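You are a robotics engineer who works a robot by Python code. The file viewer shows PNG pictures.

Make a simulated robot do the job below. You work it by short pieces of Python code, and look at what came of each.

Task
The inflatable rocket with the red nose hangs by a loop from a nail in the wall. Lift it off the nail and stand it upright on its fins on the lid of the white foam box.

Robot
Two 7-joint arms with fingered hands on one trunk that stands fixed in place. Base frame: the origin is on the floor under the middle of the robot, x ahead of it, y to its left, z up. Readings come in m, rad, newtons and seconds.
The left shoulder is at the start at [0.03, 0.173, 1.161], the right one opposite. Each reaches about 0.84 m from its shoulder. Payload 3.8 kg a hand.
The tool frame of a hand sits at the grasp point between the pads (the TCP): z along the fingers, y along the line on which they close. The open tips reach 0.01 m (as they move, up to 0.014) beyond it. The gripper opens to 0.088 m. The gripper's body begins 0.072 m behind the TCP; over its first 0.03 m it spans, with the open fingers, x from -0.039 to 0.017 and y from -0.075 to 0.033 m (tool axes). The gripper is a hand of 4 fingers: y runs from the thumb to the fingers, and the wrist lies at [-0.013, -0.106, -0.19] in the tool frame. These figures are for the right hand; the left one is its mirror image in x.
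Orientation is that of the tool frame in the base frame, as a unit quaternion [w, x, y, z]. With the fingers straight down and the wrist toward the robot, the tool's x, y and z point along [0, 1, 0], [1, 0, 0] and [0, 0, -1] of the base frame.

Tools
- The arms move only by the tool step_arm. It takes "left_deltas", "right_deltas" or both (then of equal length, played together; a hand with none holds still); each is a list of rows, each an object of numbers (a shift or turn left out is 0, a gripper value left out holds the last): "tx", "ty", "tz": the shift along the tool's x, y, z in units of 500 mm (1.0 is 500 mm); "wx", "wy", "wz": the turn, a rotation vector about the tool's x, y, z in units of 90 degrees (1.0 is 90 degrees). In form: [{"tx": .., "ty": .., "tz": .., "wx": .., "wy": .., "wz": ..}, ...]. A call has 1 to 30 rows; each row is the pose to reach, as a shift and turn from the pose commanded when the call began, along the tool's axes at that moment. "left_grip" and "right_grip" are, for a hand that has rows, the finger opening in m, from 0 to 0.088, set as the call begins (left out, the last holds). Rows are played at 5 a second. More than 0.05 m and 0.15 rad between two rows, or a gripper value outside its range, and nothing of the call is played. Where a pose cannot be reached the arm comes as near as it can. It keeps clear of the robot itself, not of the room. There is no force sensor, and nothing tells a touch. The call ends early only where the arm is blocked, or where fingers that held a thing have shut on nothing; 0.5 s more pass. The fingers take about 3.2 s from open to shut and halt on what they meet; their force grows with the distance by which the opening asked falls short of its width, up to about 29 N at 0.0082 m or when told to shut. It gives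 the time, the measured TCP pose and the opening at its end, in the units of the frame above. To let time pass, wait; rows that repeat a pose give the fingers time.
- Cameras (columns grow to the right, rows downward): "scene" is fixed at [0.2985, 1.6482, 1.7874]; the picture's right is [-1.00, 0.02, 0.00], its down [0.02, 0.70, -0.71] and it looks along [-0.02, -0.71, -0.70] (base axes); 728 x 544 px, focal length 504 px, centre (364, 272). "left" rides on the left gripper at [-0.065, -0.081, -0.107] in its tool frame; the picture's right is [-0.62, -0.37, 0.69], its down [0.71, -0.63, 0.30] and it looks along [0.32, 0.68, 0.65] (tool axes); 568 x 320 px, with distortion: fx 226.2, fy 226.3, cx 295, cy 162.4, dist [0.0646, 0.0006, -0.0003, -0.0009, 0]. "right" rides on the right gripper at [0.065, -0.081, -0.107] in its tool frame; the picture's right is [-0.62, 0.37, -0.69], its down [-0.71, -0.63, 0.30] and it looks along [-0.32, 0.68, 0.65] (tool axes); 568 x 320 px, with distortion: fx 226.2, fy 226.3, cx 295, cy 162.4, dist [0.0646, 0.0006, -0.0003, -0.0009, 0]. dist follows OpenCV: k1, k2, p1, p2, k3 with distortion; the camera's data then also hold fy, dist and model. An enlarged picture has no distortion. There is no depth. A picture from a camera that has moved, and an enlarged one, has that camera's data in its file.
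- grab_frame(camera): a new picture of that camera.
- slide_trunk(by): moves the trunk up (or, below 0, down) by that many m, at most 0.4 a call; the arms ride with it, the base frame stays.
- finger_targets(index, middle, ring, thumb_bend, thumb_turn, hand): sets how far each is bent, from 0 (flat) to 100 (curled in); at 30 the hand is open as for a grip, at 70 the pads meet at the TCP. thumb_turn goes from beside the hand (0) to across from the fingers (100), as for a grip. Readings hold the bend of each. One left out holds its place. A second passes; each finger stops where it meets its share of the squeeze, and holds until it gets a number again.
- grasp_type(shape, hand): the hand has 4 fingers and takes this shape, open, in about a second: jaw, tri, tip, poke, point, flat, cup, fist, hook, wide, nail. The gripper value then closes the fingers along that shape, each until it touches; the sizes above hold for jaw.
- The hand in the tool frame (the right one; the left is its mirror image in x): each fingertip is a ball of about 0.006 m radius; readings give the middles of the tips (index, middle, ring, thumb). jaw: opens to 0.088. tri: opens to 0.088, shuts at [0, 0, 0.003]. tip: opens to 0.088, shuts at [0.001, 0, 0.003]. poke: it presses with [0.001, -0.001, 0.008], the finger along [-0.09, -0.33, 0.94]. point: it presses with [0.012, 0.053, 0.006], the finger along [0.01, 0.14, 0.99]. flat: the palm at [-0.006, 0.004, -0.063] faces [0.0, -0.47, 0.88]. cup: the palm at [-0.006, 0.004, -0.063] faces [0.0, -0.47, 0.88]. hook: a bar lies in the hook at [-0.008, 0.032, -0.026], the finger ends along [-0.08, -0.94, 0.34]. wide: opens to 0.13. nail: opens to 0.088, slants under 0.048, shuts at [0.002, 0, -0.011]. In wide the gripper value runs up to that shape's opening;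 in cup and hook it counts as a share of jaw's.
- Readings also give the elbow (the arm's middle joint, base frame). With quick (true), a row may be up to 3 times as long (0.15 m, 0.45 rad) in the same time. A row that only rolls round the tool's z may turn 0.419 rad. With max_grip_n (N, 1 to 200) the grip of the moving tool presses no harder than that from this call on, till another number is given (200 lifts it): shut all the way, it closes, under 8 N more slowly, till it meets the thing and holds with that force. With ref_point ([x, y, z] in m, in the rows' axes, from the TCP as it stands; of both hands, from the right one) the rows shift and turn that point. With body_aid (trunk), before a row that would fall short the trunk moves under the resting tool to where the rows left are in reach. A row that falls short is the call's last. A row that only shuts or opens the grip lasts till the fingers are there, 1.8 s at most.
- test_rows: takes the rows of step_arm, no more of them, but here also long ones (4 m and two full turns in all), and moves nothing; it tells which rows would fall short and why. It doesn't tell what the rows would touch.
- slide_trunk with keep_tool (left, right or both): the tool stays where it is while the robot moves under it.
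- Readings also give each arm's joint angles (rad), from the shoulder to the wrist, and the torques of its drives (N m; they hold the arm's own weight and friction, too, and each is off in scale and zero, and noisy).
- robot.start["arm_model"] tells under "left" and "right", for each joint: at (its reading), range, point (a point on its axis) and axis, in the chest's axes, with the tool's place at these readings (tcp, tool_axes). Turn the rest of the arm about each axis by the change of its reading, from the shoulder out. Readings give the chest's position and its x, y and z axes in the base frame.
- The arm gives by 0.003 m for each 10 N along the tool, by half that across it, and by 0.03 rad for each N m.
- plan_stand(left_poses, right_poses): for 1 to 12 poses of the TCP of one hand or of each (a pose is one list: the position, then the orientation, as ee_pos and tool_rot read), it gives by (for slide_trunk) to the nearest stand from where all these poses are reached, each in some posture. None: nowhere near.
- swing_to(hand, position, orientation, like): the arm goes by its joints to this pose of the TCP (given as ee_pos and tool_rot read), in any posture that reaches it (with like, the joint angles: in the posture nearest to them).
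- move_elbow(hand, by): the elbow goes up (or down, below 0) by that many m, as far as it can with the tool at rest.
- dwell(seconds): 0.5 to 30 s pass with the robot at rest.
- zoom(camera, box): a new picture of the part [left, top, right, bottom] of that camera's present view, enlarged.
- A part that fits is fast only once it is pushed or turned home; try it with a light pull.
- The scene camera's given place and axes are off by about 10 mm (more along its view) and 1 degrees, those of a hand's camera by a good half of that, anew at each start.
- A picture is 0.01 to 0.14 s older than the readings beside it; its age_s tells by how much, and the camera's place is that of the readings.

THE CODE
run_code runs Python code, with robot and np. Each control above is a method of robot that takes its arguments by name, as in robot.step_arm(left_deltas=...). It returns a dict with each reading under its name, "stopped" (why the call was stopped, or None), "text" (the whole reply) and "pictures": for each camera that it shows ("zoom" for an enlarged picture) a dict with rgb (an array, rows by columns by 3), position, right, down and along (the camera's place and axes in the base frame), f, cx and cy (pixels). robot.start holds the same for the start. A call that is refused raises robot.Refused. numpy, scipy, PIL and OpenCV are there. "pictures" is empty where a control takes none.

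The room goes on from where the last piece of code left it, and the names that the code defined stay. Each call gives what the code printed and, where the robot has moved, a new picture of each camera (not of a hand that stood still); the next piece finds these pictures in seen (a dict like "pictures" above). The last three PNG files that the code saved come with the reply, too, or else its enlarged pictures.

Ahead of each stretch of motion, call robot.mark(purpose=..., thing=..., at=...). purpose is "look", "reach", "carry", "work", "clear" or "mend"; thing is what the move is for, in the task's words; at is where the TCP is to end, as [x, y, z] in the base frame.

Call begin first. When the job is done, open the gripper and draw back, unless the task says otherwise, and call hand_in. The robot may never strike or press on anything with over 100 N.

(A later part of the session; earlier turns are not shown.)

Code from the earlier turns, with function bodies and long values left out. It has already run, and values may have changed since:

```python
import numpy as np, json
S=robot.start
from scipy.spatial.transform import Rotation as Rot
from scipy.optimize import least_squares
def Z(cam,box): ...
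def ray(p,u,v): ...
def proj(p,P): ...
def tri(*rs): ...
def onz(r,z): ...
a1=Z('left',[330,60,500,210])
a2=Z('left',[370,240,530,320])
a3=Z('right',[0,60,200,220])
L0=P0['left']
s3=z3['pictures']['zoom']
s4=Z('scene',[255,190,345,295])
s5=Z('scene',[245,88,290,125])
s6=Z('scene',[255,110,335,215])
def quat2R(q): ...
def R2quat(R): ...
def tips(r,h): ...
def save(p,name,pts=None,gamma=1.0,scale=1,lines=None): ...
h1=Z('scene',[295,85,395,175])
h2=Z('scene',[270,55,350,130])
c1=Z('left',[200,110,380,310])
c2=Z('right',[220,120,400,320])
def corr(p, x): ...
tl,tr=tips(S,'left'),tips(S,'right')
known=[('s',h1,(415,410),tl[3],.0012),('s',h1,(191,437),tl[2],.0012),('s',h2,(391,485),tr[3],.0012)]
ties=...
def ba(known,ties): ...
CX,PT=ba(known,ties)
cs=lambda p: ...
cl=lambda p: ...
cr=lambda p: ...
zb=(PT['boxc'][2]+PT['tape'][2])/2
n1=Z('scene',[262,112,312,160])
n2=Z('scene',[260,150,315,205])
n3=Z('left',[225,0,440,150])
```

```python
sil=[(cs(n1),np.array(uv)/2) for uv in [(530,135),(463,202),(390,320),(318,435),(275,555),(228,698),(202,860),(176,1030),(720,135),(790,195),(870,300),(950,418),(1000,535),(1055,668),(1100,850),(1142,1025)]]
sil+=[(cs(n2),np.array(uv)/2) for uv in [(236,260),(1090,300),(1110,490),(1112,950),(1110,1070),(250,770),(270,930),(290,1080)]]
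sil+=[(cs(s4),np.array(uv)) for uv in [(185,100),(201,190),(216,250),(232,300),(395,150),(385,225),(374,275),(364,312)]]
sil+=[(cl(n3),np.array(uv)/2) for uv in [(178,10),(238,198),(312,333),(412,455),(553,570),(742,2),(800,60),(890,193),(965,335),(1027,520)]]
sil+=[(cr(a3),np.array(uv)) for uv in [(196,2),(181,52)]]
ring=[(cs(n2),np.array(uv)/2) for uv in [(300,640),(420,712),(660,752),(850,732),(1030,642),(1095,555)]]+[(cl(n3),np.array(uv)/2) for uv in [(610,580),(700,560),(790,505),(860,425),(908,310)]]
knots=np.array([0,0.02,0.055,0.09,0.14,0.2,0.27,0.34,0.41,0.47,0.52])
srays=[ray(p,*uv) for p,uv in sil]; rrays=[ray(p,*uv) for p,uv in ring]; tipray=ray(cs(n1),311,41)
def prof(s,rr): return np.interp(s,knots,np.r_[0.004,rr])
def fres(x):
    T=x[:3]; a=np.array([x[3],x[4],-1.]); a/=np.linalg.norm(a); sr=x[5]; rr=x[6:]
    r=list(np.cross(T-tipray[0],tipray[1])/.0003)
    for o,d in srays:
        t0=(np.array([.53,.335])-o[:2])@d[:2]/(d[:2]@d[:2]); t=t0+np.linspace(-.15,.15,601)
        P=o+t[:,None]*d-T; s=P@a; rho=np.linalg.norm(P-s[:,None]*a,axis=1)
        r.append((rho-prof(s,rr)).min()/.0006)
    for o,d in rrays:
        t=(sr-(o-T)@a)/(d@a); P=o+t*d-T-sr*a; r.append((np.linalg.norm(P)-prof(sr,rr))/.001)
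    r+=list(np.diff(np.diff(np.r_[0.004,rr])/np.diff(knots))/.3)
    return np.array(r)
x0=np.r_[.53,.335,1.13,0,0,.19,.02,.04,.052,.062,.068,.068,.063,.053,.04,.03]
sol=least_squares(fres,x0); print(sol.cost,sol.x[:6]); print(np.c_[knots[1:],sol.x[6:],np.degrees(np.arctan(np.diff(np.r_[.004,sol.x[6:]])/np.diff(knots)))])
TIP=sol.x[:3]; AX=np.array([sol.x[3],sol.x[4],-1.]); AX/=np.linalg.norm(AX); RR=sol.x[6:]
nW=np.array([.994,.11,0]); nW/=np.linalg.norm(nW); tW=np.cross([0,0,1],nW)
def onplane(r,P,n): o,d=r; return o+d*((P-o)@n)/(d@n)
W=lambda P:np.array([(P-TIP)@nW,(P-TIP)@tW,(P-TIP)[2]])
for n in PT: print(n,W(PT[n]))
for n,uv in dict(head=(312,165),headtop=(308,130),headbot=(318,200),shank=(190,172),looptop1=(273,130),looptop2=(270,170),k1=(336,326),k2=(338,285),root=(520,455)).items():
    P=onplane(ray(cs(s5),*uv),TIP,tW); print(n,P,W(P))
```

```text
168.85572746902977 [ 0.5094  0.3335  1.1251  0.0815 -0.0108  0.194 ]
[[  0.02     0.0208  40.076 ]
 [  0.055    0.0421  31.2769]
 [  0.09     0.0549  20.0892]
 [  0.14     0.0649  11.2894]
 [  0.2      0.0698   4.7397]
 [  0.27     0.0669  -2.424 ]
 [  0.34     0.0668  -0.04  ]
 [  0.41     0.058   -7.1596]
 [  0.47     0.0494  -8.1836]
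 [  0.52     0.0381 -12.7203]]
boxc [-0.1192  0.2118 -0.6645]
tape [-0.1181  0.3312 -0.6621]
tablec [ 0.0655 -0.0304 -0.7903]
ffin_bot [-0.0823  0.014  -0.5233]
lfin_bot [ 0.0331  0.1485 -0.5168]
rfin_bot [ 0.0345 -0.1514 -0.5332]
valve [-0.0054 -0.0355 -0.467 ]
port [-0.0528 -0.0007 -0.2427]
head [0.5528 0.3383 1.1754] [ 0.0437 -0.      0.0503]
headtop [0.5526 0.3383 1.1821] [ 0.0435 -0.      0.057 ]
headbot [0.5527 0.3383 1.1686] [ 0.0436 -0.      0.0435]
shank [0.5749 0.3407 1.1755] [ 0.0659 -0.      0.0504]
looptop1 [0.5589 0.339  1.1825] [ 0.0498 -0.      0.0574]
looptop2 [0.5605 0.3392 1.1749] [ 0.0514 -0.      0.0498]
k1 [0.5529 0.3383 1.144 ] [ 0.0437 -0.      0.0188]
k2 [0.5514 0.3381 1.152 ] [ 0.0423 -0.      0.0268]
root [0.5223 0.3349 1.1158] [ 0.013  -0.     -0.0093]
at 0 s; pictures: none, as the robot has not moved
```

```python
def frame(a):
    n=nW-(nW@a)*a; n/=np.linalg.norm(n); return n,np.cross(-a,n)
def fres2(x):
    T=x[:3]; a=np.array([x[3],x[4],-1.]); a/=np.linalg.norm(a); sr=x[5]; e=x[6]; rr=x[7:]
    n,tt=frame(a)
    r=list(np.cross(T-tipray[0],tipray[1])/.0003)
    for o,d in srays:
        t0=(np.array([.53,.335])-o[:2])@d[:2]/(d[:2]@d[:2]); t=t0+np.linspace(-.15,.15,601)
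        P=o+t[:,None]*d-T; s=P@a; rho=np.hypot(P@n,P@tt/e)
        r.append((rho-prof(s,rr)).min()/.0006)
    for o,d in rrays:
        t=(sr-(o-T)@a)/(d@a); P=o+t*d-T-sr*a; r.append((np.hypot(P@n,P@tt/e)-prof(sr,rr))/.001)
    r+=list(np.diff(np.diff(np.r_[0.004,rr])/np.diff(knots))/.3)
    return np.array(r)
sol=least_squares(fres2,np.r_[x0[:6],1,x0[6:]]); print(sol.cost,sol.x[:7]); RR=sol.x[7:]; EL=sol.x[6]
print(np.c_[knots[1:],RR,np.degrees(np.arctan(np.diff(np.r_[.004,RR])/np.diff(knots)))]); print(np.round(sol.fun,1))
TIP=sol.x[:3]; AX=np.array([sol.x[3],sol.x[4],-1.]); AX/=np.linalg.norm(AX)
bn,bt=frame(AX); RB=np.stack([bn,bt,-AX],1)
B=lambda P:(P-TIP)@RB
for n in PT: print(n,W(PT[n]),B(PT[n]))
for n,uv in dict(ftop=(399,82),fk=(470,175),fk2=(493,228),fb=(489,335),fb2=(482,344),froot=(370,287)).items():
    P=onplane(ray(cs(s4),*uv),TIP+bt*.011,bt); print(n,P,B(P))
for n,uv in dict(a=(370,418),b=(345,560),c=(355,596),d=(428,611),e=(440,598),f=(515,468)).items():
    P=onplane(ray(cl(a1),*(np.array(uv)/2)),TIP-bn*.011,bn); print('lfin',n,P,B(P))
for n,uv in dict(a=(630,123),b=(780,82),c=(808,100),d=(820,193),e=(810,208),f=(680,297)).items():
    P=onplane(ray(cl(a1),*(np.array(uv)/2)),TIP-bn*.011,bn); print('rfin',n,P,B(P))
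t1=Z('scene',[262,225,330,290]); save(t1,'t1.png',None,0.55,2)
```

```text
25.591308278858072 [0.51   0.3299 1.1231 0.0786 0.011  0.1923 1.0875]
[[  0.02     0.0215  41.2249]
 [  0.055    0.0424  30.759 ]
 [  0.09     0.0543  18.7998]
 [  0.14     0.0632  10.1366]
 [  0.2      0.0671   3.7398]
 [  0.27     0.0666  -0.4239]
 [  0.34     0.0659  -0.616 ]
 [  0.41     0.0573  -7.001 ]
 [  0.47     0.0473  -9.396 ]
 [  0.52     0.0354 -13.4032]]
[ 0.2 -0.3  0.7  0.1  0.1 -0.2 -0.4 -0.2  0.   0.4  1.1  0.   0.8  1.7
  1.  -0.1  0.3 -0.1  1.  -0.1 -0.9  0.2  0.2 -0.1  1.  -0.6 -2.4 -0.7
 -0.3  0.3 -0.4 -0.7  1.   0.2  0.1 -1.8 -1.   0.   1.5  0.5 -1.8 -1.5
 -1.3  0.2 -1.6  2.9  1.4  1.   0.8 -0.8 -0.4 -0.6 -0.5  0.4  0.3  0.7
  0.1 -0.6 -0.9 -0.8 -0.5 -0.4 -0.2 -0.  -0.4 -0.1 -0.2]
boxc [-0.1194  0.2155 -0.6625] [-0.1714  0.214  -0.6514]
tape [-0.1183  0.3348 -0.6601] [-0.1702  0.3333 -0.6495]
tablec [ 0.0653 -0.0267 -0.7883] [ 0.0027 -0.0285 -0.7909]
ffin_bot [-0.0825  0.0177 -0.5213] [-0.1235  0.0165 -0.5132]
lfin_bot [ 0.0329  0.1522 -0.5148] [-0.0079  0.151  -0.5161]
rfin_bot [ 0.0343 -0.1477 -0.5312] [-0.0078 -0.1489 -0.5319]
valve [-0.0057 -0.0319 -0.465 ] [-0.0424 -0.0329 -0.463 ]
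port [-0.053   0.003  -0.2407] [-0.0719  0.0024 -0.2358]
ftop [0.4675 0.3369 0.8167] [-0.0656  0.011  -0.3023]
fk [0.4288 0.3328 0.7394] [-0.1105  0.011  -0.3762]
fk2 [0.4168 0.3316 0.6941] [-0.126   0.011  -0.4204]
fb [0.425  0.3327 0.6012] [-0.1252  0.011  -0.5136]
fb2 [0.4302 0.3333 0.5936] [-0.1206  0.011  -0.5216]
froot [0.5002 0.3409 0.653 ] [-0.0457  0.011  -0.468 ]
lfin a [0.5157 0.4054 0.8077] [-0.011   0.0737 -0.3157]
lfin b [0.5141 0.47   0.7388] [-0.011   0.138  -0.3849]
lfin c [0.515  0.4873 0.703 ] [-0.011   0.1549 -0.4209]
lfin d [0.5226 0.4834 0.6143] [-0.011   0.1501 -0.5099]
lfin e [0.5237 0.4732 0.614 ] [-0.011   0.1398 -0.5101]
lfin f [0.5294 0.3892 0.6585] [-0.011   0.0558 -0.4653]
rfin a [0.5328 0.2574 0.7989] [-0.011  -0.0753 -0.3242]
rfin b [0.5459 0.1946 0.7222] [-0.011  -0.1393 -0.401 ]
rfin c [0.5497 0.1841 0.6882] [-0.011  -0.1503 -0.435 ]
rfin d [0.5561 0.1894 0.6005] [-0.011  -0.1459 -0.5231]
rfin e [0.5556 0.1967 0.5966] [-0.011  -0.1386 -0.527 ]
rfin f [0.543  0.2747 0.6466] [-0.011  -0.0596 -0.477 ]
scene [262, 225, 330, 290] 4215.8 933.1 393.4 (544, 728, 3)
at 0 s; pictures: t1.png
```

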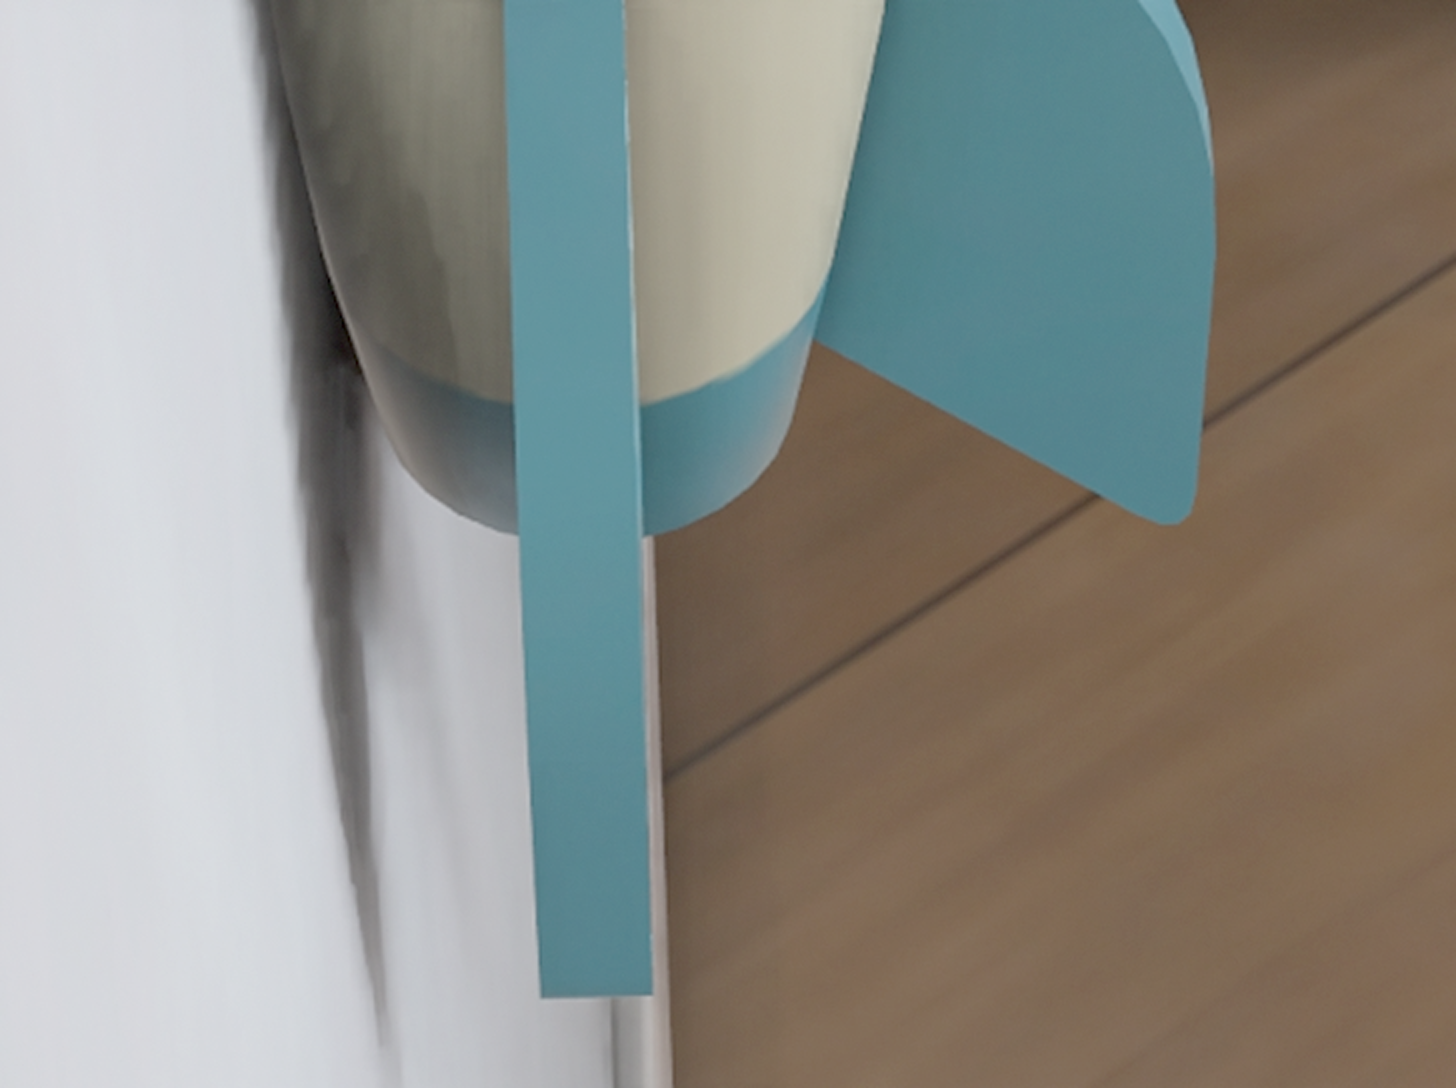

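```python
for s in (0.50,0.51,0.52):
    print(s,[B(onplane(ray(cs(t1),*(np.array(uv)/2)),TIP+AX*s,AX))[:2] for uv in [(395,455),(440,502),(518,535),(645,536),(730,502),(783,445)]])
for uv in [(540,998),(653,995)]:
    for s in (0.515,0.522): print(B(onplane(ray(cs(t1),*(np.array(uv)/2)),TIP+AX*s,AX)))
# hand profile from the scene picture (left hand)
Rl=quat2R(S['left_tool_rot']); pl=np.array(S['left_ee_pos'])
for n,uv,xx in [('thumb tip',(415,410),0),('thumb ip',(400,378),0.008),('thumb mcp',(379,322),0),('thumb cmc',(362,272),0),('ring tip',(191,437),.023),('ring dip',(188,416),.031),('ring pip',(194,373),.031),('ring mcp',(237,305),.023),('palm a',(262,313),.02),('palm b',(335,285),.02)]:
    P=onplane(ray(cs(h1),*uv),pl+Rl[:,0]*xx,Rl[:,0]); print(n,(P-pl)@Rl)
AM=S['arm_model']['left']
def fk(q,AM=AM):
    R=np.eye(3); t=np.zeros(3); pts=[]
    for i in range(7):
        p=np.array(AM['point'][i]); a=np.array(AM['axis'][i]); a=a/np.linalg.norm(a)
        pts.append(R@p+t)
        Ri=Rot.from_rotvec(a*(q[i]-AM['at'][i])).as_matrix()
        t=R@(p-Ri@p)+t; R=R@Ri
    return R@np.array(AM['tcp'])+t, R@np.array(AM['tool_axes']).T, np.array(pts)
print(fk(S['left_joint angles']))
```

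```text
0.5 [array([0.0403, 0.0057]), array([0.0313, 0.0208]), array([0.0156, 0.0317]), array([-0.01  ,  0.0332]), array([-0.0276,  0.0235]), array([-0.039 ,  0.0062])]
0.51 [array([ 0.0408, -0.0057]), array([0.0316, 0.0095]), array([0.0158, 0.0205]), array([-0.01 ,  0.022]), array([-0.0278,  0.0122]), array([-0.0393, -0.0052])]
0.52 [array([ 0.0412, -0.0171]), array([ 0.032 , -0.0018]), array([0.0161, 0.0093]), array([-0.0101,  0.0108]), array([-0.0279,  0.001 ]), array([-0.0396, -0.0166])]
[ 0.0136  0.1509 -0.515 ]
[ 0.0137  0.1439 -0.522 ]
[-0.0083  0.1513 -0.515 ]
[-0.0083  0.1443 -0.522 ]
thumb tip [ 0.     -0.0505  0.0005]
thumb ip [ 0.008  -0.0442 -0.0206]
thumb mcp [ 0.     -0.0353 -0.0441]
thumb cmc [ 0.     -0.0285 -0.0686]
ring tip [ 0.023   0.0503 -0.0009]
ring dip [ 0.031   0.0501 -0.0164]
ring pip [ 0.031   0.046  -0.0377]
ring mcp [ 0.023   0.0257 -0.066 ]
palm a [ 0.02    0.0153 -0.0603]
palm b [ 0.02   -0.0171 -0.0733]
(array([ 0.3638,  0.4215, -0.1035]), array([[-0.0016,  1.    ,  0.0001],
       [ 1.    ,  0.0016, -0.0005],
       [-0.0005,  0.0001, -1.    ]]), array([[ 0.0298,  0.1191, -0.1483],
       [ 0.0297,  0.1733,  0.0003],
       [ 0.035 ,  0.2089,  0.0901],
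       [ 0.0727,  0.3142,  0.2893],
       [ 0.1426,  0.3683,  0.2392],
       [ 0.2579,  0.434 ,  0.0863],
       [ 0.3   ,  0.4341,  0.0304]]))
at 0 s; pictures: none, as the robot has not moved
```

```python
from scipy.spatial.transform import Slerp
UP=np.array([0,0,1.])
def rv(a,deg): return Rot.from_rotvec(np.array(a,float)/np.linalg.norm(a)*np.radians(deg)).as_matrix()
def graspR(yaw,pitch,roll=0):
    R=np.stack([-UP,tW,nW],1)
    return rv(UP,yaw)@rv(nW,roll)@rv(tW,pitch)@R
CMD={'p':pl.copy(),'R':Rl.copy()}
def torows(poses):
    rows=[]
    for p,R in poses:
        t=CMD['R'].T@(p-CMD['p'])/.5; w=Rot.from_matrix(CMD['R'].T@R).as_rotvec()/(np.pi/2)
        rows.append(dict(zip(['tx','ty','tz','wx','wy','wz'],map(float,np.r_[t,w]))))
    return rows
def line(p1,R1,n,p0=None,R0=None,ease=0.0,via=None):
    p0=CMD['p'] if p0 is None else p0; R0=CMD['R'] if R0 is None else R0
    sl=Slerp([0,1],Rot.from_matrix([R0,R1])); out=[]
    for i in range(1,n+1):
        u=i/n; u=min(1,(1-ease)*u+ease*(3*u*u-2*u**3))
        p=p0+(p1-p0)*u if via is None else (1-u)**2*p0+2*u*(1-u)*via+u*u*p1
        out.append((p,sl(u).as_matrix()))
    return out
camT=Rl.T@(L0['position']-pl); camR=Rl.T@np.stack([L0['right'],L0['down'],L0['along']],1)
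def camat(p,R):
    q=dict(L0); q['position']=p+R@camT; q['right'],q['down'],q['along']=(R@camR).T; return cl(q)
HEAD=onplane(ray(cs(s5),312,165),TIP,tW)
for yaw in (-15,-25,-35):
    for pitch in (10,15,20):
        print(yaw,pitch,[proj(camat(TIP+AX*.072,graspR(yaw,pitch,ro)),HEAD)[0].round() for ro in (0,4)])
for yaw in (-15,-25,-35):
    Rg=graspR(yaw,12,2); pg=TIP+AX*.072; pre=pg-Rg[:,2]*.08
    print(yaw,pg,pre,np.degrees(Rot.from_matrix(Rl.T@Rg).magnitude()))
    poses=line(pre,Rg,20)+line(pg,Rg,4,pre,Rg)
    print(robot.test_rows(left_deltas=torows(poses))['text'])
```

```text
-15 10 [array([465.,  32.]), array([449.,  30.])]
-15 15 [array([462.,  14.]), array([445.,  13.])]
-15 20 [array([456.,  -4.]), array([439.,  -4.])]
-25 10 [array([452.,  27.]), array([437.,  26.])]
-25 15 [array([448.,  10.]), array([432.,  10.])]
-25 20 [array([442.,  -8.]), array([425.,  -6.])]
-35 10 [array([441.,  21.]), array([426.,  21.])]
-35 15 [array([436.,   4.]), array([420.,   6.])]
-35 20 [array([428., -12.]), array([412., -10.])]
-15 [0.5157 0.3307 1.0514] [0.4382 0.3419 1.068 ] 106.74801872848099
left hand would fall short: row 16, 17, 18, 19, 20 (row 16: joint 4 at its end (1 is at the shoulder); short by 0.006 m and 0.087 rad; another posture of the arm reaches the last pose; with body_aid the robot looks for a place from which the rows are in reach)
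left fingertips at the last pose, as now bent (base frame): [[0.527, 0.379, 1.057], [0.525, 0.38, 1.043], [0.519, 0.382, 1.03], [0.51, 0.281, 1.049]]
-25 [0.5157 0.3307 1.0514] [0.4413 0.3552 1.068 ] 100.76469740628136
every row is in reach
left fingertips at the last pose, as now bent (base frame): [[0.535, 0.376, 1.057], [0.533, 0.378, 1.043], [0.528, 0.38, 1.03], [0.501, 0.283, 1.049]]
-35 [0.5157 0.3307 1.0514] [0.4467 0.3677 1.068 ] 95.26542074535968
every row is in reach
left fingertips at the last pose, as now bent (base frame): [[0.542, 0.372, 1.057], [0.541, 0.374, 1.043], [0.536, 0.378, 1.03], [0.493, 0.287, 1.049]]
at 0 s; pictures: scene
```

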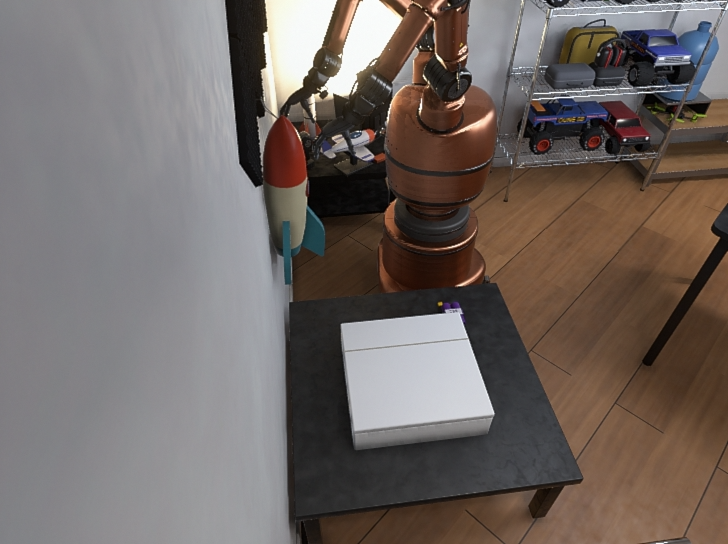

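```python
LID=np.array([0.141,0.710,0.462])
for yaw in (-30,-38):
  for turn in (0,35,60,90):
    Rg=graspR(yaw,11,3); pg=TIP+AX*.072; pre=pg-Rg[:,2]*.08
    p1=pg+UP*.014; p2=p1-nW*.035
    Rp=rv(UP,turn)@rv(tW,4.5)@Rg; p3=LID+UP*.56; p4=LID+UP*.445
    poses=line(pre,Rg,8)+[(pg,Rg),(p1,Rg),(p2,Rg)]+line(p3,Rp,12,p2,Rg,via=np.array([.36,.5,1.07]))+[(p4,Rp)]
    print(yaw,turn,robot.test_rows(left_deltas=torows(poses))['text'].split('\n')[0])
CH=np.array(S['chest position'])
def ik(p,R,q0):
    lo,hi=np.array(AM['range']).T
    def f(q):
        a,b,_=fk(q); return np.r_[(a+CH-p)*100,Rot.from_matrix(b.T@R).as_rotvec()*30,(q-q0)*.3]
    return least_squares(f,np.clip(q0,lo+1e-3,hi-1e-3),bounds=(lo,hi)).x
Rg=graspR(-33,11,3); pre=pg-Rg[:,2]*.08; Rp=rv(UP,35)@rv(tW,4.5)@Rg
poses=line(pre,Rg,8)+[(pg,Rg),(p1,Rg),(p2,Rg)]+line(p3,Rp,8,p2,Rg,via=np.array([.36,.5,1.07]))+[(p4,Rp)]
q=np.array(S['left_joint angles'])
for p,R in poses:
    q=ik(p,R,q); pts=fk(q)[2]+CH; print(p,q.round(2),pts[3].round(2),pts[5].round(2))
```

```text
-30 0 every row is in reach
-30 35 every row is in reach
-30 60 every row is in reach
-30 90 every row is in reach
-38 0 every row is in reach
-38 35 every row is in reach
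-38 60 every row is in reach
-38 90 every row is in reach
[0.3741 0.4143 1.0583] [ 0.53  0.08 -0.29  2.17 -1.95 -0.41  1.34] [0.08 0.32 1.45] [0.25 0.44 1.23]
[0.3842 0.4073 1.0595] [ 0.57  0.11 -0.3   2.2  -1.67 -0.52  1.22] [0.08 0.33 1.44] [0.24 0.44 1.22]
[0.3944 0.4003 1.0607] [ 0.6   0.15 -0.3   2.24 -1.44 -0.64  1.15] [0.09 0.33 1.44] [0.23 0.44 1.2 ]
[0.4045 0.3933 1.0619] [ 0.62  0.19 -0.3   2.28 -1.24 -0.77  1.13] [0.1  0.34 1.43] [0.22 0.43 1.17]
[0.4147 0.3863 1.063 ] [ 0.64  0.25 -0.28  2.33 -1.07 -0.91  1.12] [0.11 0.35 1.42] [0.22 0.42 1.15]
[0.4248 0.3792 1.0642] [ 0.66  0.32 -0.25  2.37 -0.9  -1.06  1.14] [0.13 0.36 1.41] [0.22 0.4  1.13]
[0.435  0.3722 1.0654] [ 0.66  0.39 -0.2   2.42 -0.74 -1.21  1.18] [0.15 0.37 1.4 ] [0.22 0.38 1.1 ]
[0.4451 0.3652 1.0666] [ 0.66  0.47 -0.13  2.44 -0.57 -1.36  1.24] [0.17 0.37 1.38] [0.23 0.35 1.08]
[0.5157 0.3307 1.0514] [ 0.53  0.61 -0.04  2.3  -0.35 -1.31  1.17] [0.21 0.36 1.35] [0.3  0.32 1.07]
[0.5157 0.3307 1.0654] [ 0.52  0.56 -0.04  2.31 -0.34 -1.28  1.18] [0.21 0.36 1.37] [0.3  0.32 1.08]
[0.4809 0.3268 1.0654] [ 0.55  0.53 -0.06  2.42 -0.39 -1.36  1.17] [0.19 0.36 1.37] [0.26 0.32 1.08]
[0.4491 0.3707 1.0657] [ 0.63  0.48 -0.11  2.46 -0.45 -1.37  1.22] [0.17 0.37 1.38] [0.23 0.34 1.09]
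[0.4143 0.4157 1.0644] [ 0.73  0.44 -0.18  2.47 -0.53 -1.38  1.27] [0.15 0.38 1.38] [0.2  0.37 1.09]
[0.3764 0.4619 1.0614] [ 0.82  0.42 -0.25  2.45 -0.61 -1.39  1.34] [0.13 0.39 1.38] [0.17 0.4  1.09]
[0.3355 0.5092 1.0568] [ 0.92  0.42 -0.32  2.4  -0.7  -1.4   1.43] [0.12 0.4  1.38] [0.13 0.43 1.08]
[0.2915 0.5577 1.0506] [ 1.02  0.44 -0.38  2.32 -0.77 -1.41  1.52] [0.1  0.41 1.37] [0.1  0.47 1.08]
[0.2444 0.6073 1.0427] [ 1.13  0.48 -0.43  2.21 -0.82 -1.42  1.62] [0.09 0.42 1.36] [0.06 0.5  1.07]
[0.1942 0.6581 1.0332] [ 1.23  0.55 -0.47  2.07 -0.85 -1.42  1.74] [0.08 0.44 1.34] [0.01 0.54 1.07]
[0.141 0.71  1.022] [ 1.34  0.63 -0.49  1.89 -0.86 -1.4   1.86] [0.06 0.46 1.32] [-0.03  0.58  1.06]
[0.141 0.71  0.907] [ 1.4   0.96 -0.41  1.69 -0.74 -1.48  1.76] [0.06 0.49 1.21] [-0.03  0.58  0.94]
at 0 s; pictures: scene
```

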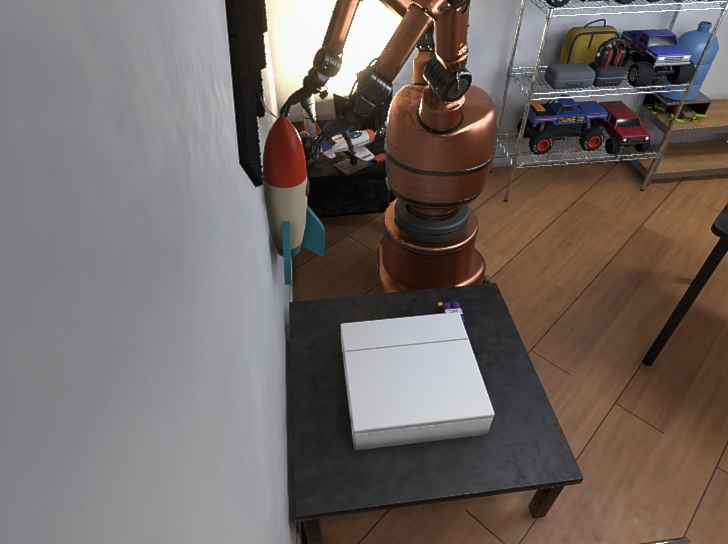

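```python
def clear_body(P):
    b=B(P); return np.hypot(b[0],b[1]/EL)-prof(-b[2],RR)
Rg=graspR(-32,11,3); pg=TIP+AX*.072; pre=pg-Rg[:,2]*.08
poses=line(pre,Rg,16,ease=.6,via=pre-Rg[:,2]*.05)
cmin=min(clear_body(p+R@np.array(t)) for p,R in poses for t in [(0,-.072,-.008),(-.005,.072,-.008),(.023,.072,-.008)])
print('min tip clearance',cmin)
assert cmin>.03
LOG=[]
def go(poses,**kw):
    r=robot.step_arm(left_deltas=torows(poses),**kw)
    CMD['p'],CMD['R']=poses[-1][0].copy(),poses[-1][1].copy()
    rep(r); return r
def rep(r):
    LOG.append(r)
    p=np.array(r['left_ee_pos']); R=quat2R(r['left_tool_rot'])
    print('stopped',r['stopped'],'t',r['clock'],'pos',p,'err',p-CMD['p'],np.degrees(Rot.from_matrix(R@CMD['R'].T).as_rotvec()).round(2))
    for k in ['left_gripper_width','left_bend','left_fingertips','left_joint angles','left_joint torques','left_elbow','chest position']: print(' ',k,r.get(k))
    if r['stopped']: print(r['text'])
robot.mark(purpose='reach',thing='inflatable rocket',at=pg.tolist())
r=robot.grasp_type(shape='wide',hand='left'); rep(r)
hw=Z('scene',[295,85,395,175]); save(hw,'hw.png',proj(cs(hw),tips(r,'left')),0.6,2); rw=r
r=go(poses)
```

```text
min tip clearance 0.05988599403942729
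stopped None t 0.9 pos [0.3639 0.4213 1.0571] err [0. 0. 0.] [0. 0. 0.]
  left_gripper_width 0.1269
  left_bend [14.0, 17.0, 13.0, 0.0, 100.0]
  left_fingertips [[-0.0051, 0.0685, -0.0117], [0.009, 0.0678, -0.0093], [0.0233, 0.0703, -0.0127], [0.001, -0.0704, -0.0114]]
  left_joint angles [0.463, 0.061, -0.304, 2.154, -2.337, -0.33, 1.574]
  left_joint torques [-1.22, -7.72, 1.55, -4.61, 0.17, -0.11, -0.04]
  left_elbow [0.0741, 0.3136, 1.4499]
  chest position [0.0004, 0.0005, 1.1621]
scene [295, 85, 395, 175] 3044.7 478.8 1130.3 (544, 728, 3)
stopped None t 4.7 pos [0.446  0.3639 1.0646] err [ 0.0015 -0.0001 -0.002 ] [-0.22  0.14  0.05]
  left_gripper_width 0.1295
  left_bend [13.0, 15.0, 12.0, 0.0, 100.0]
  left_fingertips [[-0.0042, 0.0699, -0.0121], [0.0094, 0.0709, -0.011], [0.0231, 0.0714, -0.0144], [0.0, -0.0706, -0.0129]]
  left_joint angles [0.639, 0.469, -0.138, 2.457, -0.532, -1.367, 1.237]
  left_joint torques [-2.06, -10.35, 1.13, -1.79, -0.25, -0.86, -0.09]
  left_elbow [0.1672, 0.3707, 1.3796]
  chest position [0.0004, 0.0005, 1.1621]
at 5 s; pictures: scene, left, hw.png
```

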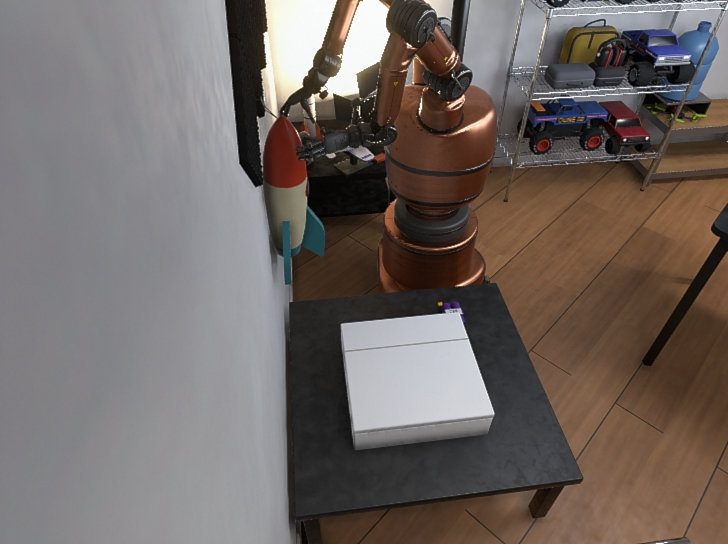

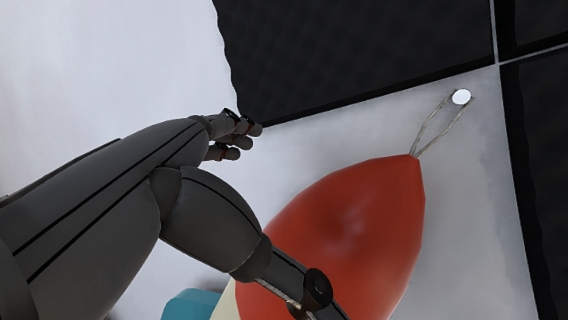

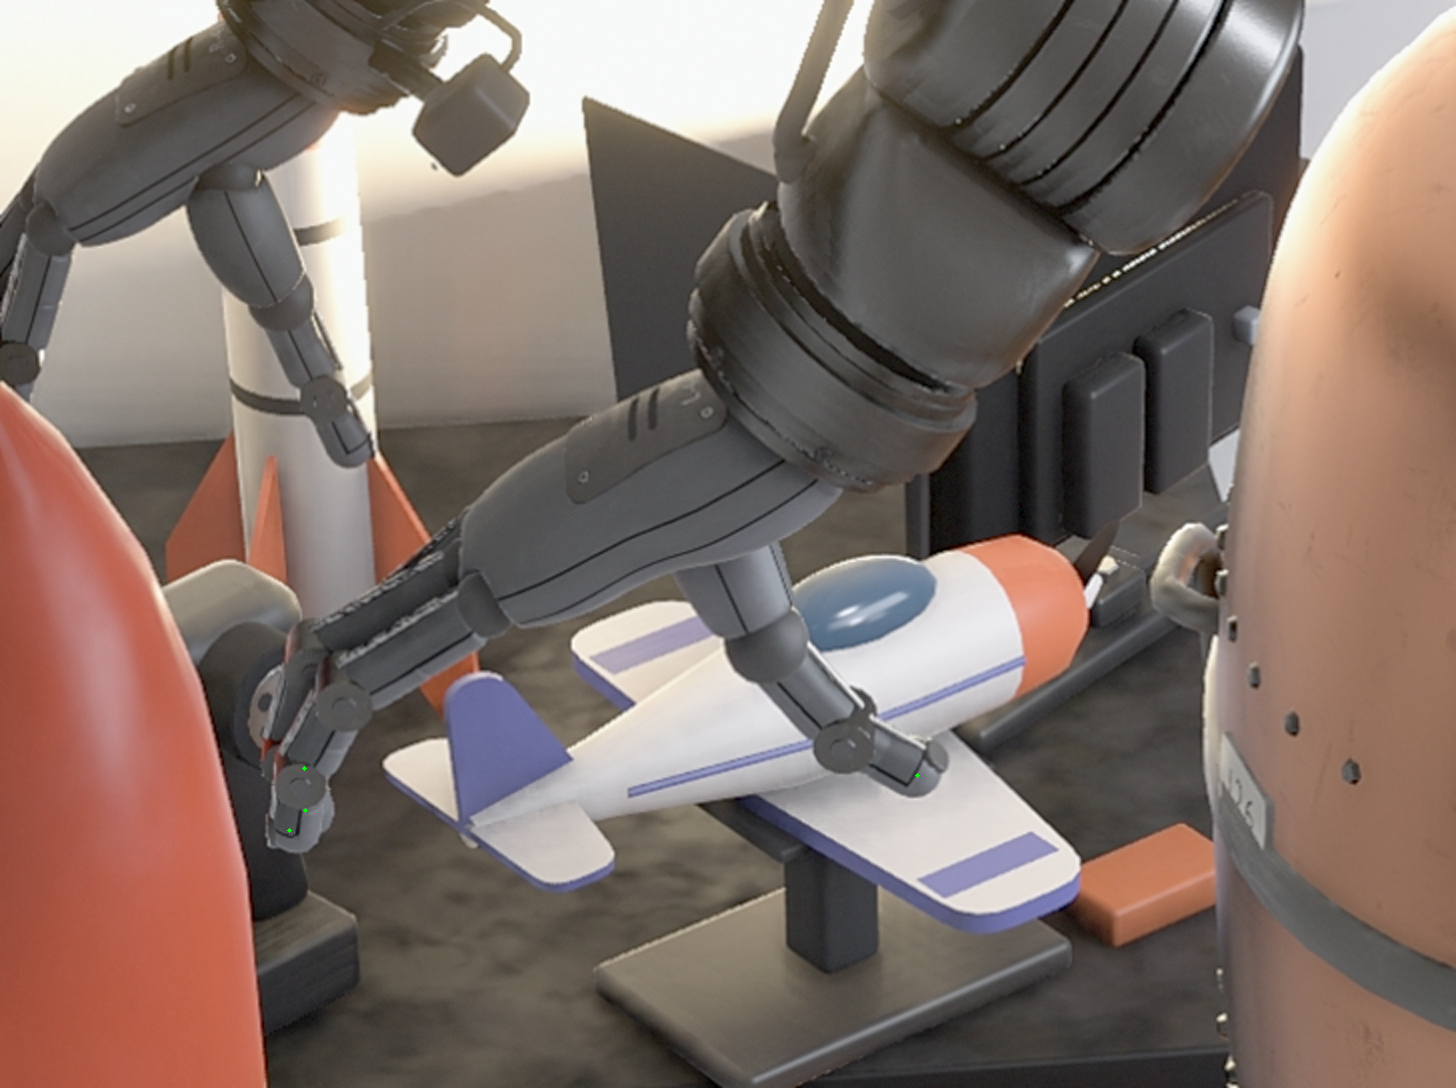

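```python
L1=seen['left']; r1=r
b1=Z('left',[395,75,495,170])
b2=Z('left',[230,140,440,320])
h4=Z('scene',[285,110,375,175])
save(b1,'b1.png',None,0.8,2); save(b2,'b2.png',proj(cl(b2),TIP),0.7,2); save(h4,'h4.png',proj(cs(h4),tips(r,'left')),0.6,2)
```

```text
left [395, 75, 495, 170] 775.7 -212.5 293.2 (319, 568, 3)
left [230, 140, 440, 320] 412.0 213.8 40.5 (319, 568, 3)
scene [285, 110, 375, 175] 4074.6 639.0 1319.5 (544, 728, 3)
at 5 s; pictures: b1.png, b2.png, h4.png
```

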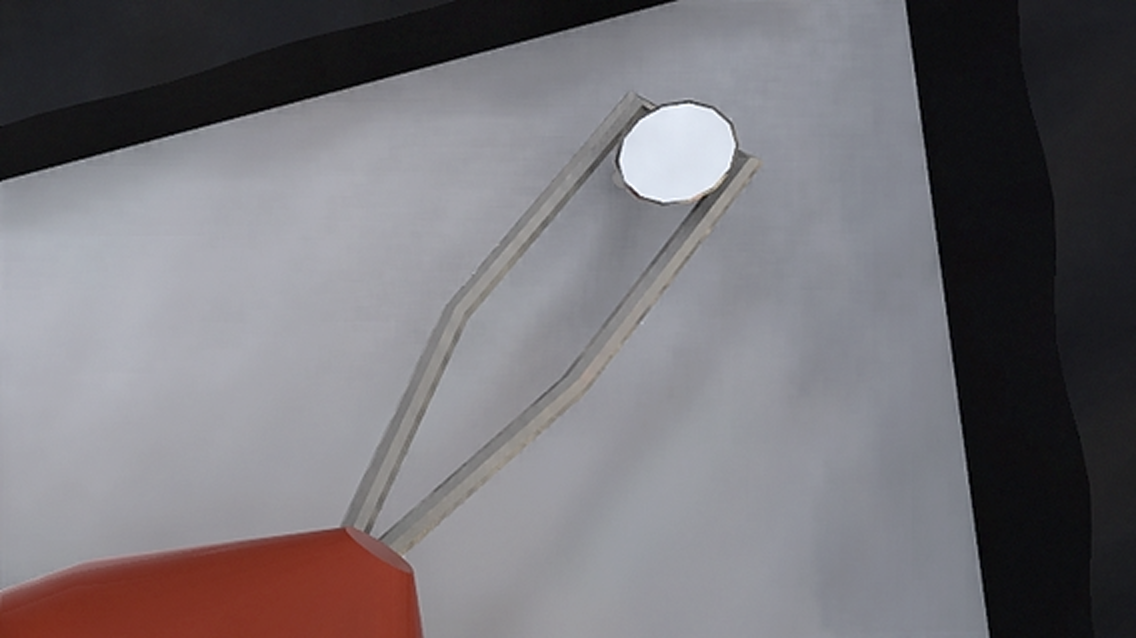

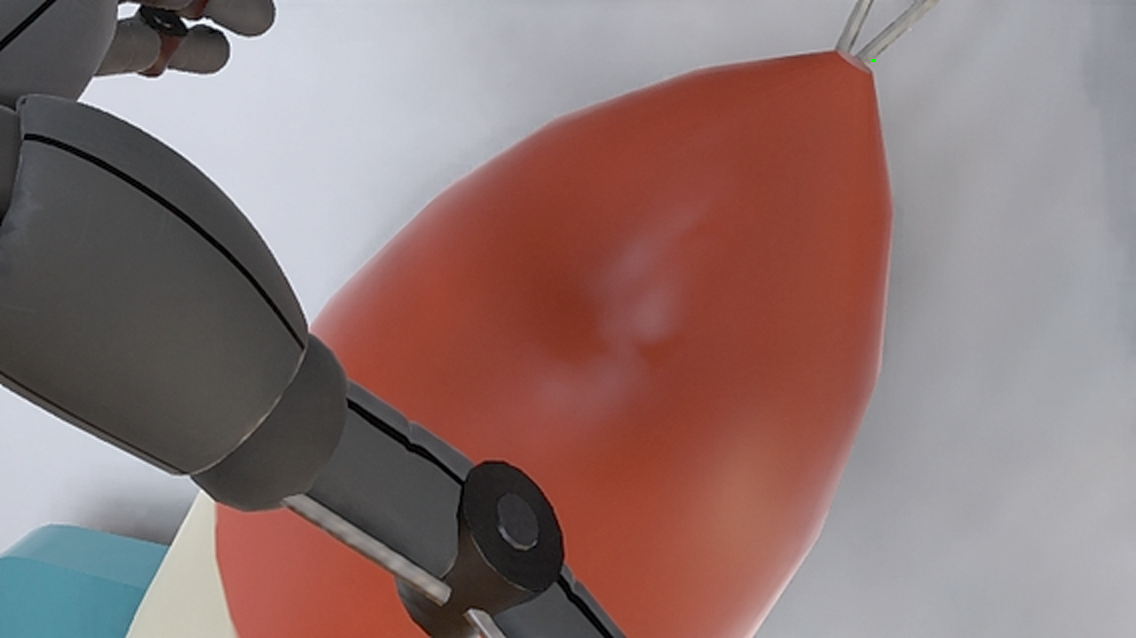

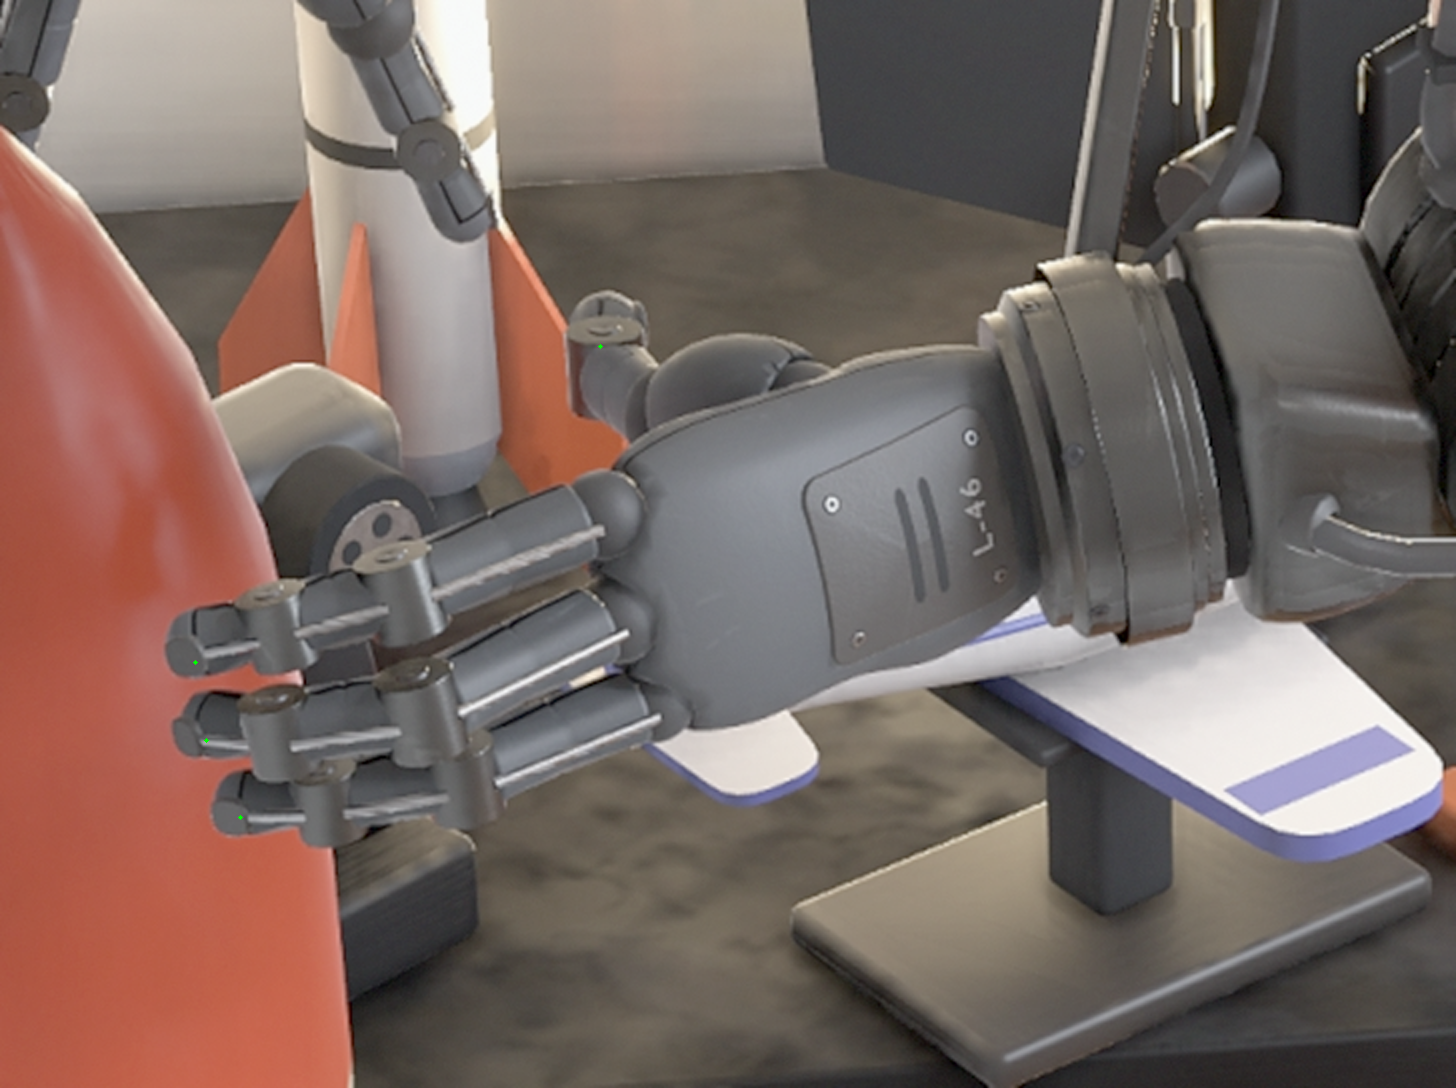

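```python
H=lambda u,v:(u/2,v/2)
for uv,P in zip([(200,643),(208,722),(245,802),(605,323)],tips(r1,'left')): known.append(('s',h4,H(*uv),P,.0012))
for uv,P in [((296,826),tips(rw,'left')[2]),((916,770),tips(rw,'left')[3])]: known.append(('s',hw,H(*uv),P,.0015))
ties.update(head=[('s',s5,(313,165)),('l',b1,H(678,153))],tip=[('s',n1,H(622,82)),('l',b1,H(379,549))],
 k1=[('s',s5,(336,326)),('l',b1,H(457,309))],k2=[('s',s5,(338,285)),('l',b1,H(573,388))],
 c1=[('s',s5,(270,170)),('l',b1,H(635,101))],c2=[('s',s5,(273,131)),('l',b1,H(750,163))])
SIL=[('s',n1,H(*uv)) for uv in [(530,135),(463,202),(390,320),(318,435),(275,555),(228,698),(202,860),(176,1030),(720,135),(790,195),(870,300),(950,418),(1000,535),(1055,668),(1100,850),(1142,1025)]]
SIL+=[('s',n2,H(*uv)) for uv in [(236,260),(1090,300),(1110,490),(1112,950),(1110,1070),(250,770),(270,930),(290,1080)]]
SIL+=[('s',s4,uv) for uv in [(185,100),(201,190),(216,250),(232,300),(395,150),(385,225),(374,275),(364,312)]]
SIL+=[('l',n3,H(*uv)) for uv in [(178,10),(238,198),(312,333),(412,455),(553,570),(742,2),(800,60),(890,193),(965,335),(1027,520)]]
SIL+=[('r',a3,uv) for uv in [(196,2),(181,52)]]
SIL+=[('l',b2,H(*uv)) for uv in [(770,60),(700,70),(625,94),(550,121),(495,158),(440,194),(385,248),(330,302),(200,492),(130,632),(883,140),(892,212),(886,295),(878,378),(850,455),(820,535),(755,635)]]
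RING=[('s',n2,H(*uv)) for uv in [(300,640),(420,712),(660,752),(850,732),(1030,642),(1095,555)]]+[('l',n3,H(*uv)) for uv in [(610,580),(700,560),(790,505),(860,425),(908,310)]]+[('l',b2,H(218,560)),('l',b2,H(232,630))]
names=list(ties); NT=len(names)
def jres(x):
    cx={'s':x[:6],'l':x[6:12],'r':x[12:18]}; r=[]; cache={}
    def rr_(c,p,uv):
        if id(p) not in cache: cache[id(p)]=corr(p,cx[c])
        return ray(cache[id(p)],*uv)
    r+=list(x[:3]/.012)+list(x[3:6]/np.array([.008,.008,.015]))
    for c in 'lr': r+=list(cx[c][:3]/.008)+list(cx[c][3:]/.005)
    for c,p,uv,P,s in known:
        o,d=rr_(c,p,uv); r+=list(np.cross(P-o,d)/s)
    pts={}
    for i,n in enumerate(names):
        P=x[18+3*i:21+3*i]; pts[n]=P
        for c,p,uv in ties[n]:
            o,d=rr_(c,p,uv); s=.001 if c=='s' else .0004+.002*np.linalg.norm(P-o)
            r+=list(np.cross(P-o,d)/s)
    y=x[18+3*NT:]; T=pts['tip']; a=np.array([y[0],y[1],-1.]); a/=np.linalg.norm(a); sr=y[2]; e=y[3]; rr=y[4:]
    n,tt=frame(a)
    for c,p,uv in SIL:
        o,d=rr_(c,p,uv)
        t0=(np.array([.53,.335])-o[:2])@d[:2]/(d[:2]@d[:2]); t=t0+np.linspace(-.12,.12,481)
        P=o+t[:,None]*d-T; s=P@a; rho=np.hypot(P@n,P@tt/e)
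        r.append((rho-prof(s,rr)).min()/.0007)
    for c,p,uv in RING:
        o,d=rr_(c,p,uv)
        t=(sr-(o-T)@a)/(d@a); P=o+t*d-T-sr*a; r.append((np.hypot(P@n,P@tt/e)-prof(sr,rr))/.001)
    r+=list(np.diff(np.diff(np.r_[0.004,rr])/np.diff(knots))/.3)
    r+=[(pts['lfin_bot']-pts['rfin_bot'])@a/.003,(pts['lfin_bot']-pts['ffin_bot'])@a/.003,(pts['lfin_bot']+pts['rfin_bot']-2*T)@tt/.003,(pts['boxc']-pts['tape'])[2]/.002]
    return np.array(r)
X0=np.concatenate([CX['s'],CX['l'],CX['r']]+[tri(*[ray(corr(p,CX[c]),*uv) for c,p,uv in ties[n]])[0] for n in names]+[[.078,0,.192,1.08],RR])
sol=least_squares(jres,X0,x_scale=.01,max_nfev=15); x=sol.x; print(sol.cost); print(x[:18].reshape(3,6))
CX={'s':x[:6],'l':x[6:12],'r':x[12:18]}; PT={n:x[18+3*i:21+3*i] for i,n in enumerate(names)}
y=x[18+3*NT:]; print(y[:4]); TIP=PT['tip']; AX=np.array([y[0],y[1],-1.]); AX/=np.linalg.norm(AX); EL=y[3]; RR=y[4:]; SRING=y[2]
bn,bt=frame(AX); RB=np.stack([bn,bt,-AX],1)
print(np.c_[knots[1:],RR,np.degrees(np.arctan(np.diff(np.r_[.004,RR])/np.diff(knots)))])
for n in PT: print(n,PT[n],W(PT[n]),B(PT[n]))
print([W(onplane(ray(cl(b1),*H(*uv)),PT['head'],nW)) for uv in [(616,160),(630,122),(685,101),(738,140),(725,182),(665,205)]])
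for n,uv,xx in [('thumb tip',(916,770),0),('thumb ip',(842,745),0.008),('thumb mcp',(767,645),0),('thumb cmc',(722,545),0),('ring tip',(296,826),.023),('ring dip',(300,787),.031),('ring pip',(343,708),.031),('ring mcp',(484,606),.023),('palm a',(540,622),.02),('palm b',(660,576),.02)]:
    P=onplane(ray(cs(hw),*H(*uv)),pl+Rl[:,0]*xx,Rl[:,0]); print(n,(P-pl)@Rl)
```

```text
32.56517332180771
[[ 0.0107 -0.0037 -0.0031 -0.0069  0.0044  0.0037]
 [-0.0037  0.0196 -0.0072 -0.001   0.0005  0.0015]
 [ 0.0047 -0.0029 -0.0037 -0.001  -0.0018 -0.0022]]
[0.0741 0.0022 0.1921 1.0869]
[[  0.02     0.0216  41.3525]
 [  0.055    0.0424  30.7452]
 [  0.09     0.0542  18.5894]
 [  0.14     0.0633  10.3774]
 [  0.2      0.0671   3.6001]
 [  0.27     0.067   -0.124 ]
 [  0.34     0.0648  -1.7865]
 [  0.41     0.0581  -5.4703]
 [  0.47     0.0476  -9.9178]
 [  0.52     0.0361 -12.9606]]
boxc [0.3652 0.5254 0.4538] [-0.1233  0.2084 -0.6674] [-0.1721  0.2123 -0.6553]
tape [0.3529 0.6438 0.4544] [-0.1225  0.3274 -0.6668] [-0.1712  0.3314 -0.654 ]
tablec [0.5746 0.3102 0.333 ] [ 0.0612 -0.0285 -0.7883] [ 0.0029 -0.0239 -0.7908]
ffin_bot [0.4251 0.3329 0.5955] [-0.0849  0.0105 -0.5257] [-0.1234  0.0136 -0.5179]
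lfin_bot [0.5249 0.4805 0.6023] [ 0.0305  0.1462 -0.5189] [-0.0078  0.1493 -0.5189]
rfin_bot [0.5542 0.1855 0.6037] [ 0.0272 -0.1503 -0.5175] [-0.0111 -0.1472 -0.519 ]
valve [0.5033 0.2947 0.6661] [-0.0114 -0.0361 -0.4552] [-0.045  -0.0334 -0.4533]
port [0.4573 0.3255 0.8798] [-0.0537 -0.0004 -0.2414] [-0.0714  0.001  -0.2368]
head [0.5542 0.3365 1.1719] [ 0.0438 -0.0001  0.0507] [ 0.0474 -0.0004  0.0474]
tip [0.5106 0.3318 1.1212] [0. 0. 0.] [0. 0. 0.]
k1 [0.5527 0.3447 1.145 ] [0.0432 0.0082 0.0237] [0.0448 0.008  0.0205]
k2 [0.5544 0.3282 1.1444] [ 0.0431 -0.0084  0.0232] [ 0.0446 -0.0086  0.0199]
c1 [0.5606 0.3445 1.1752] [0.051  0.0071 0.054 ] [0.0549 0.0068 0.0501]
c2 [0.5619 0.3299 1.1755] [ 0.0507 -0.0076  0.0542] [ 0.0546 -0.0079  0.0503]
[array([0.0438, 0.0046, 0.0472]), array([0.0438, 0.0062, 0.0513]), array([0.0438, 0.0029, 0.0559]), array([ 0.0438, -0.0043,  0.055 ]), array([ 0.0438, -0.0063,  0.0506]), array([ 0.0438, -0.0029,  0.0455])]
thumb tip [ 0.     -0.0697 -0.0107]
thumb ip [ 0.008  -0.053  -0.0217]
thumb mcp [ 0.     -0.0366 -0.0422]
thumb cmc [-0.     -0.0272 -0.0666]
ring tip [ 0.023   0.0691 -0.0112]
ring dip [ 0.031   0.0667 -0.0256]
ring pip [ 0.031   0.0559 -0.045 ]
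ring mcp [ 0.023   0.0243 -0.0649]
palm a [ 0.02    0.0125 -0.0593]
palm b [ 0.02   -0.014  -0.0701]
at 5 s; pictures: none, as the robot has not moved
```

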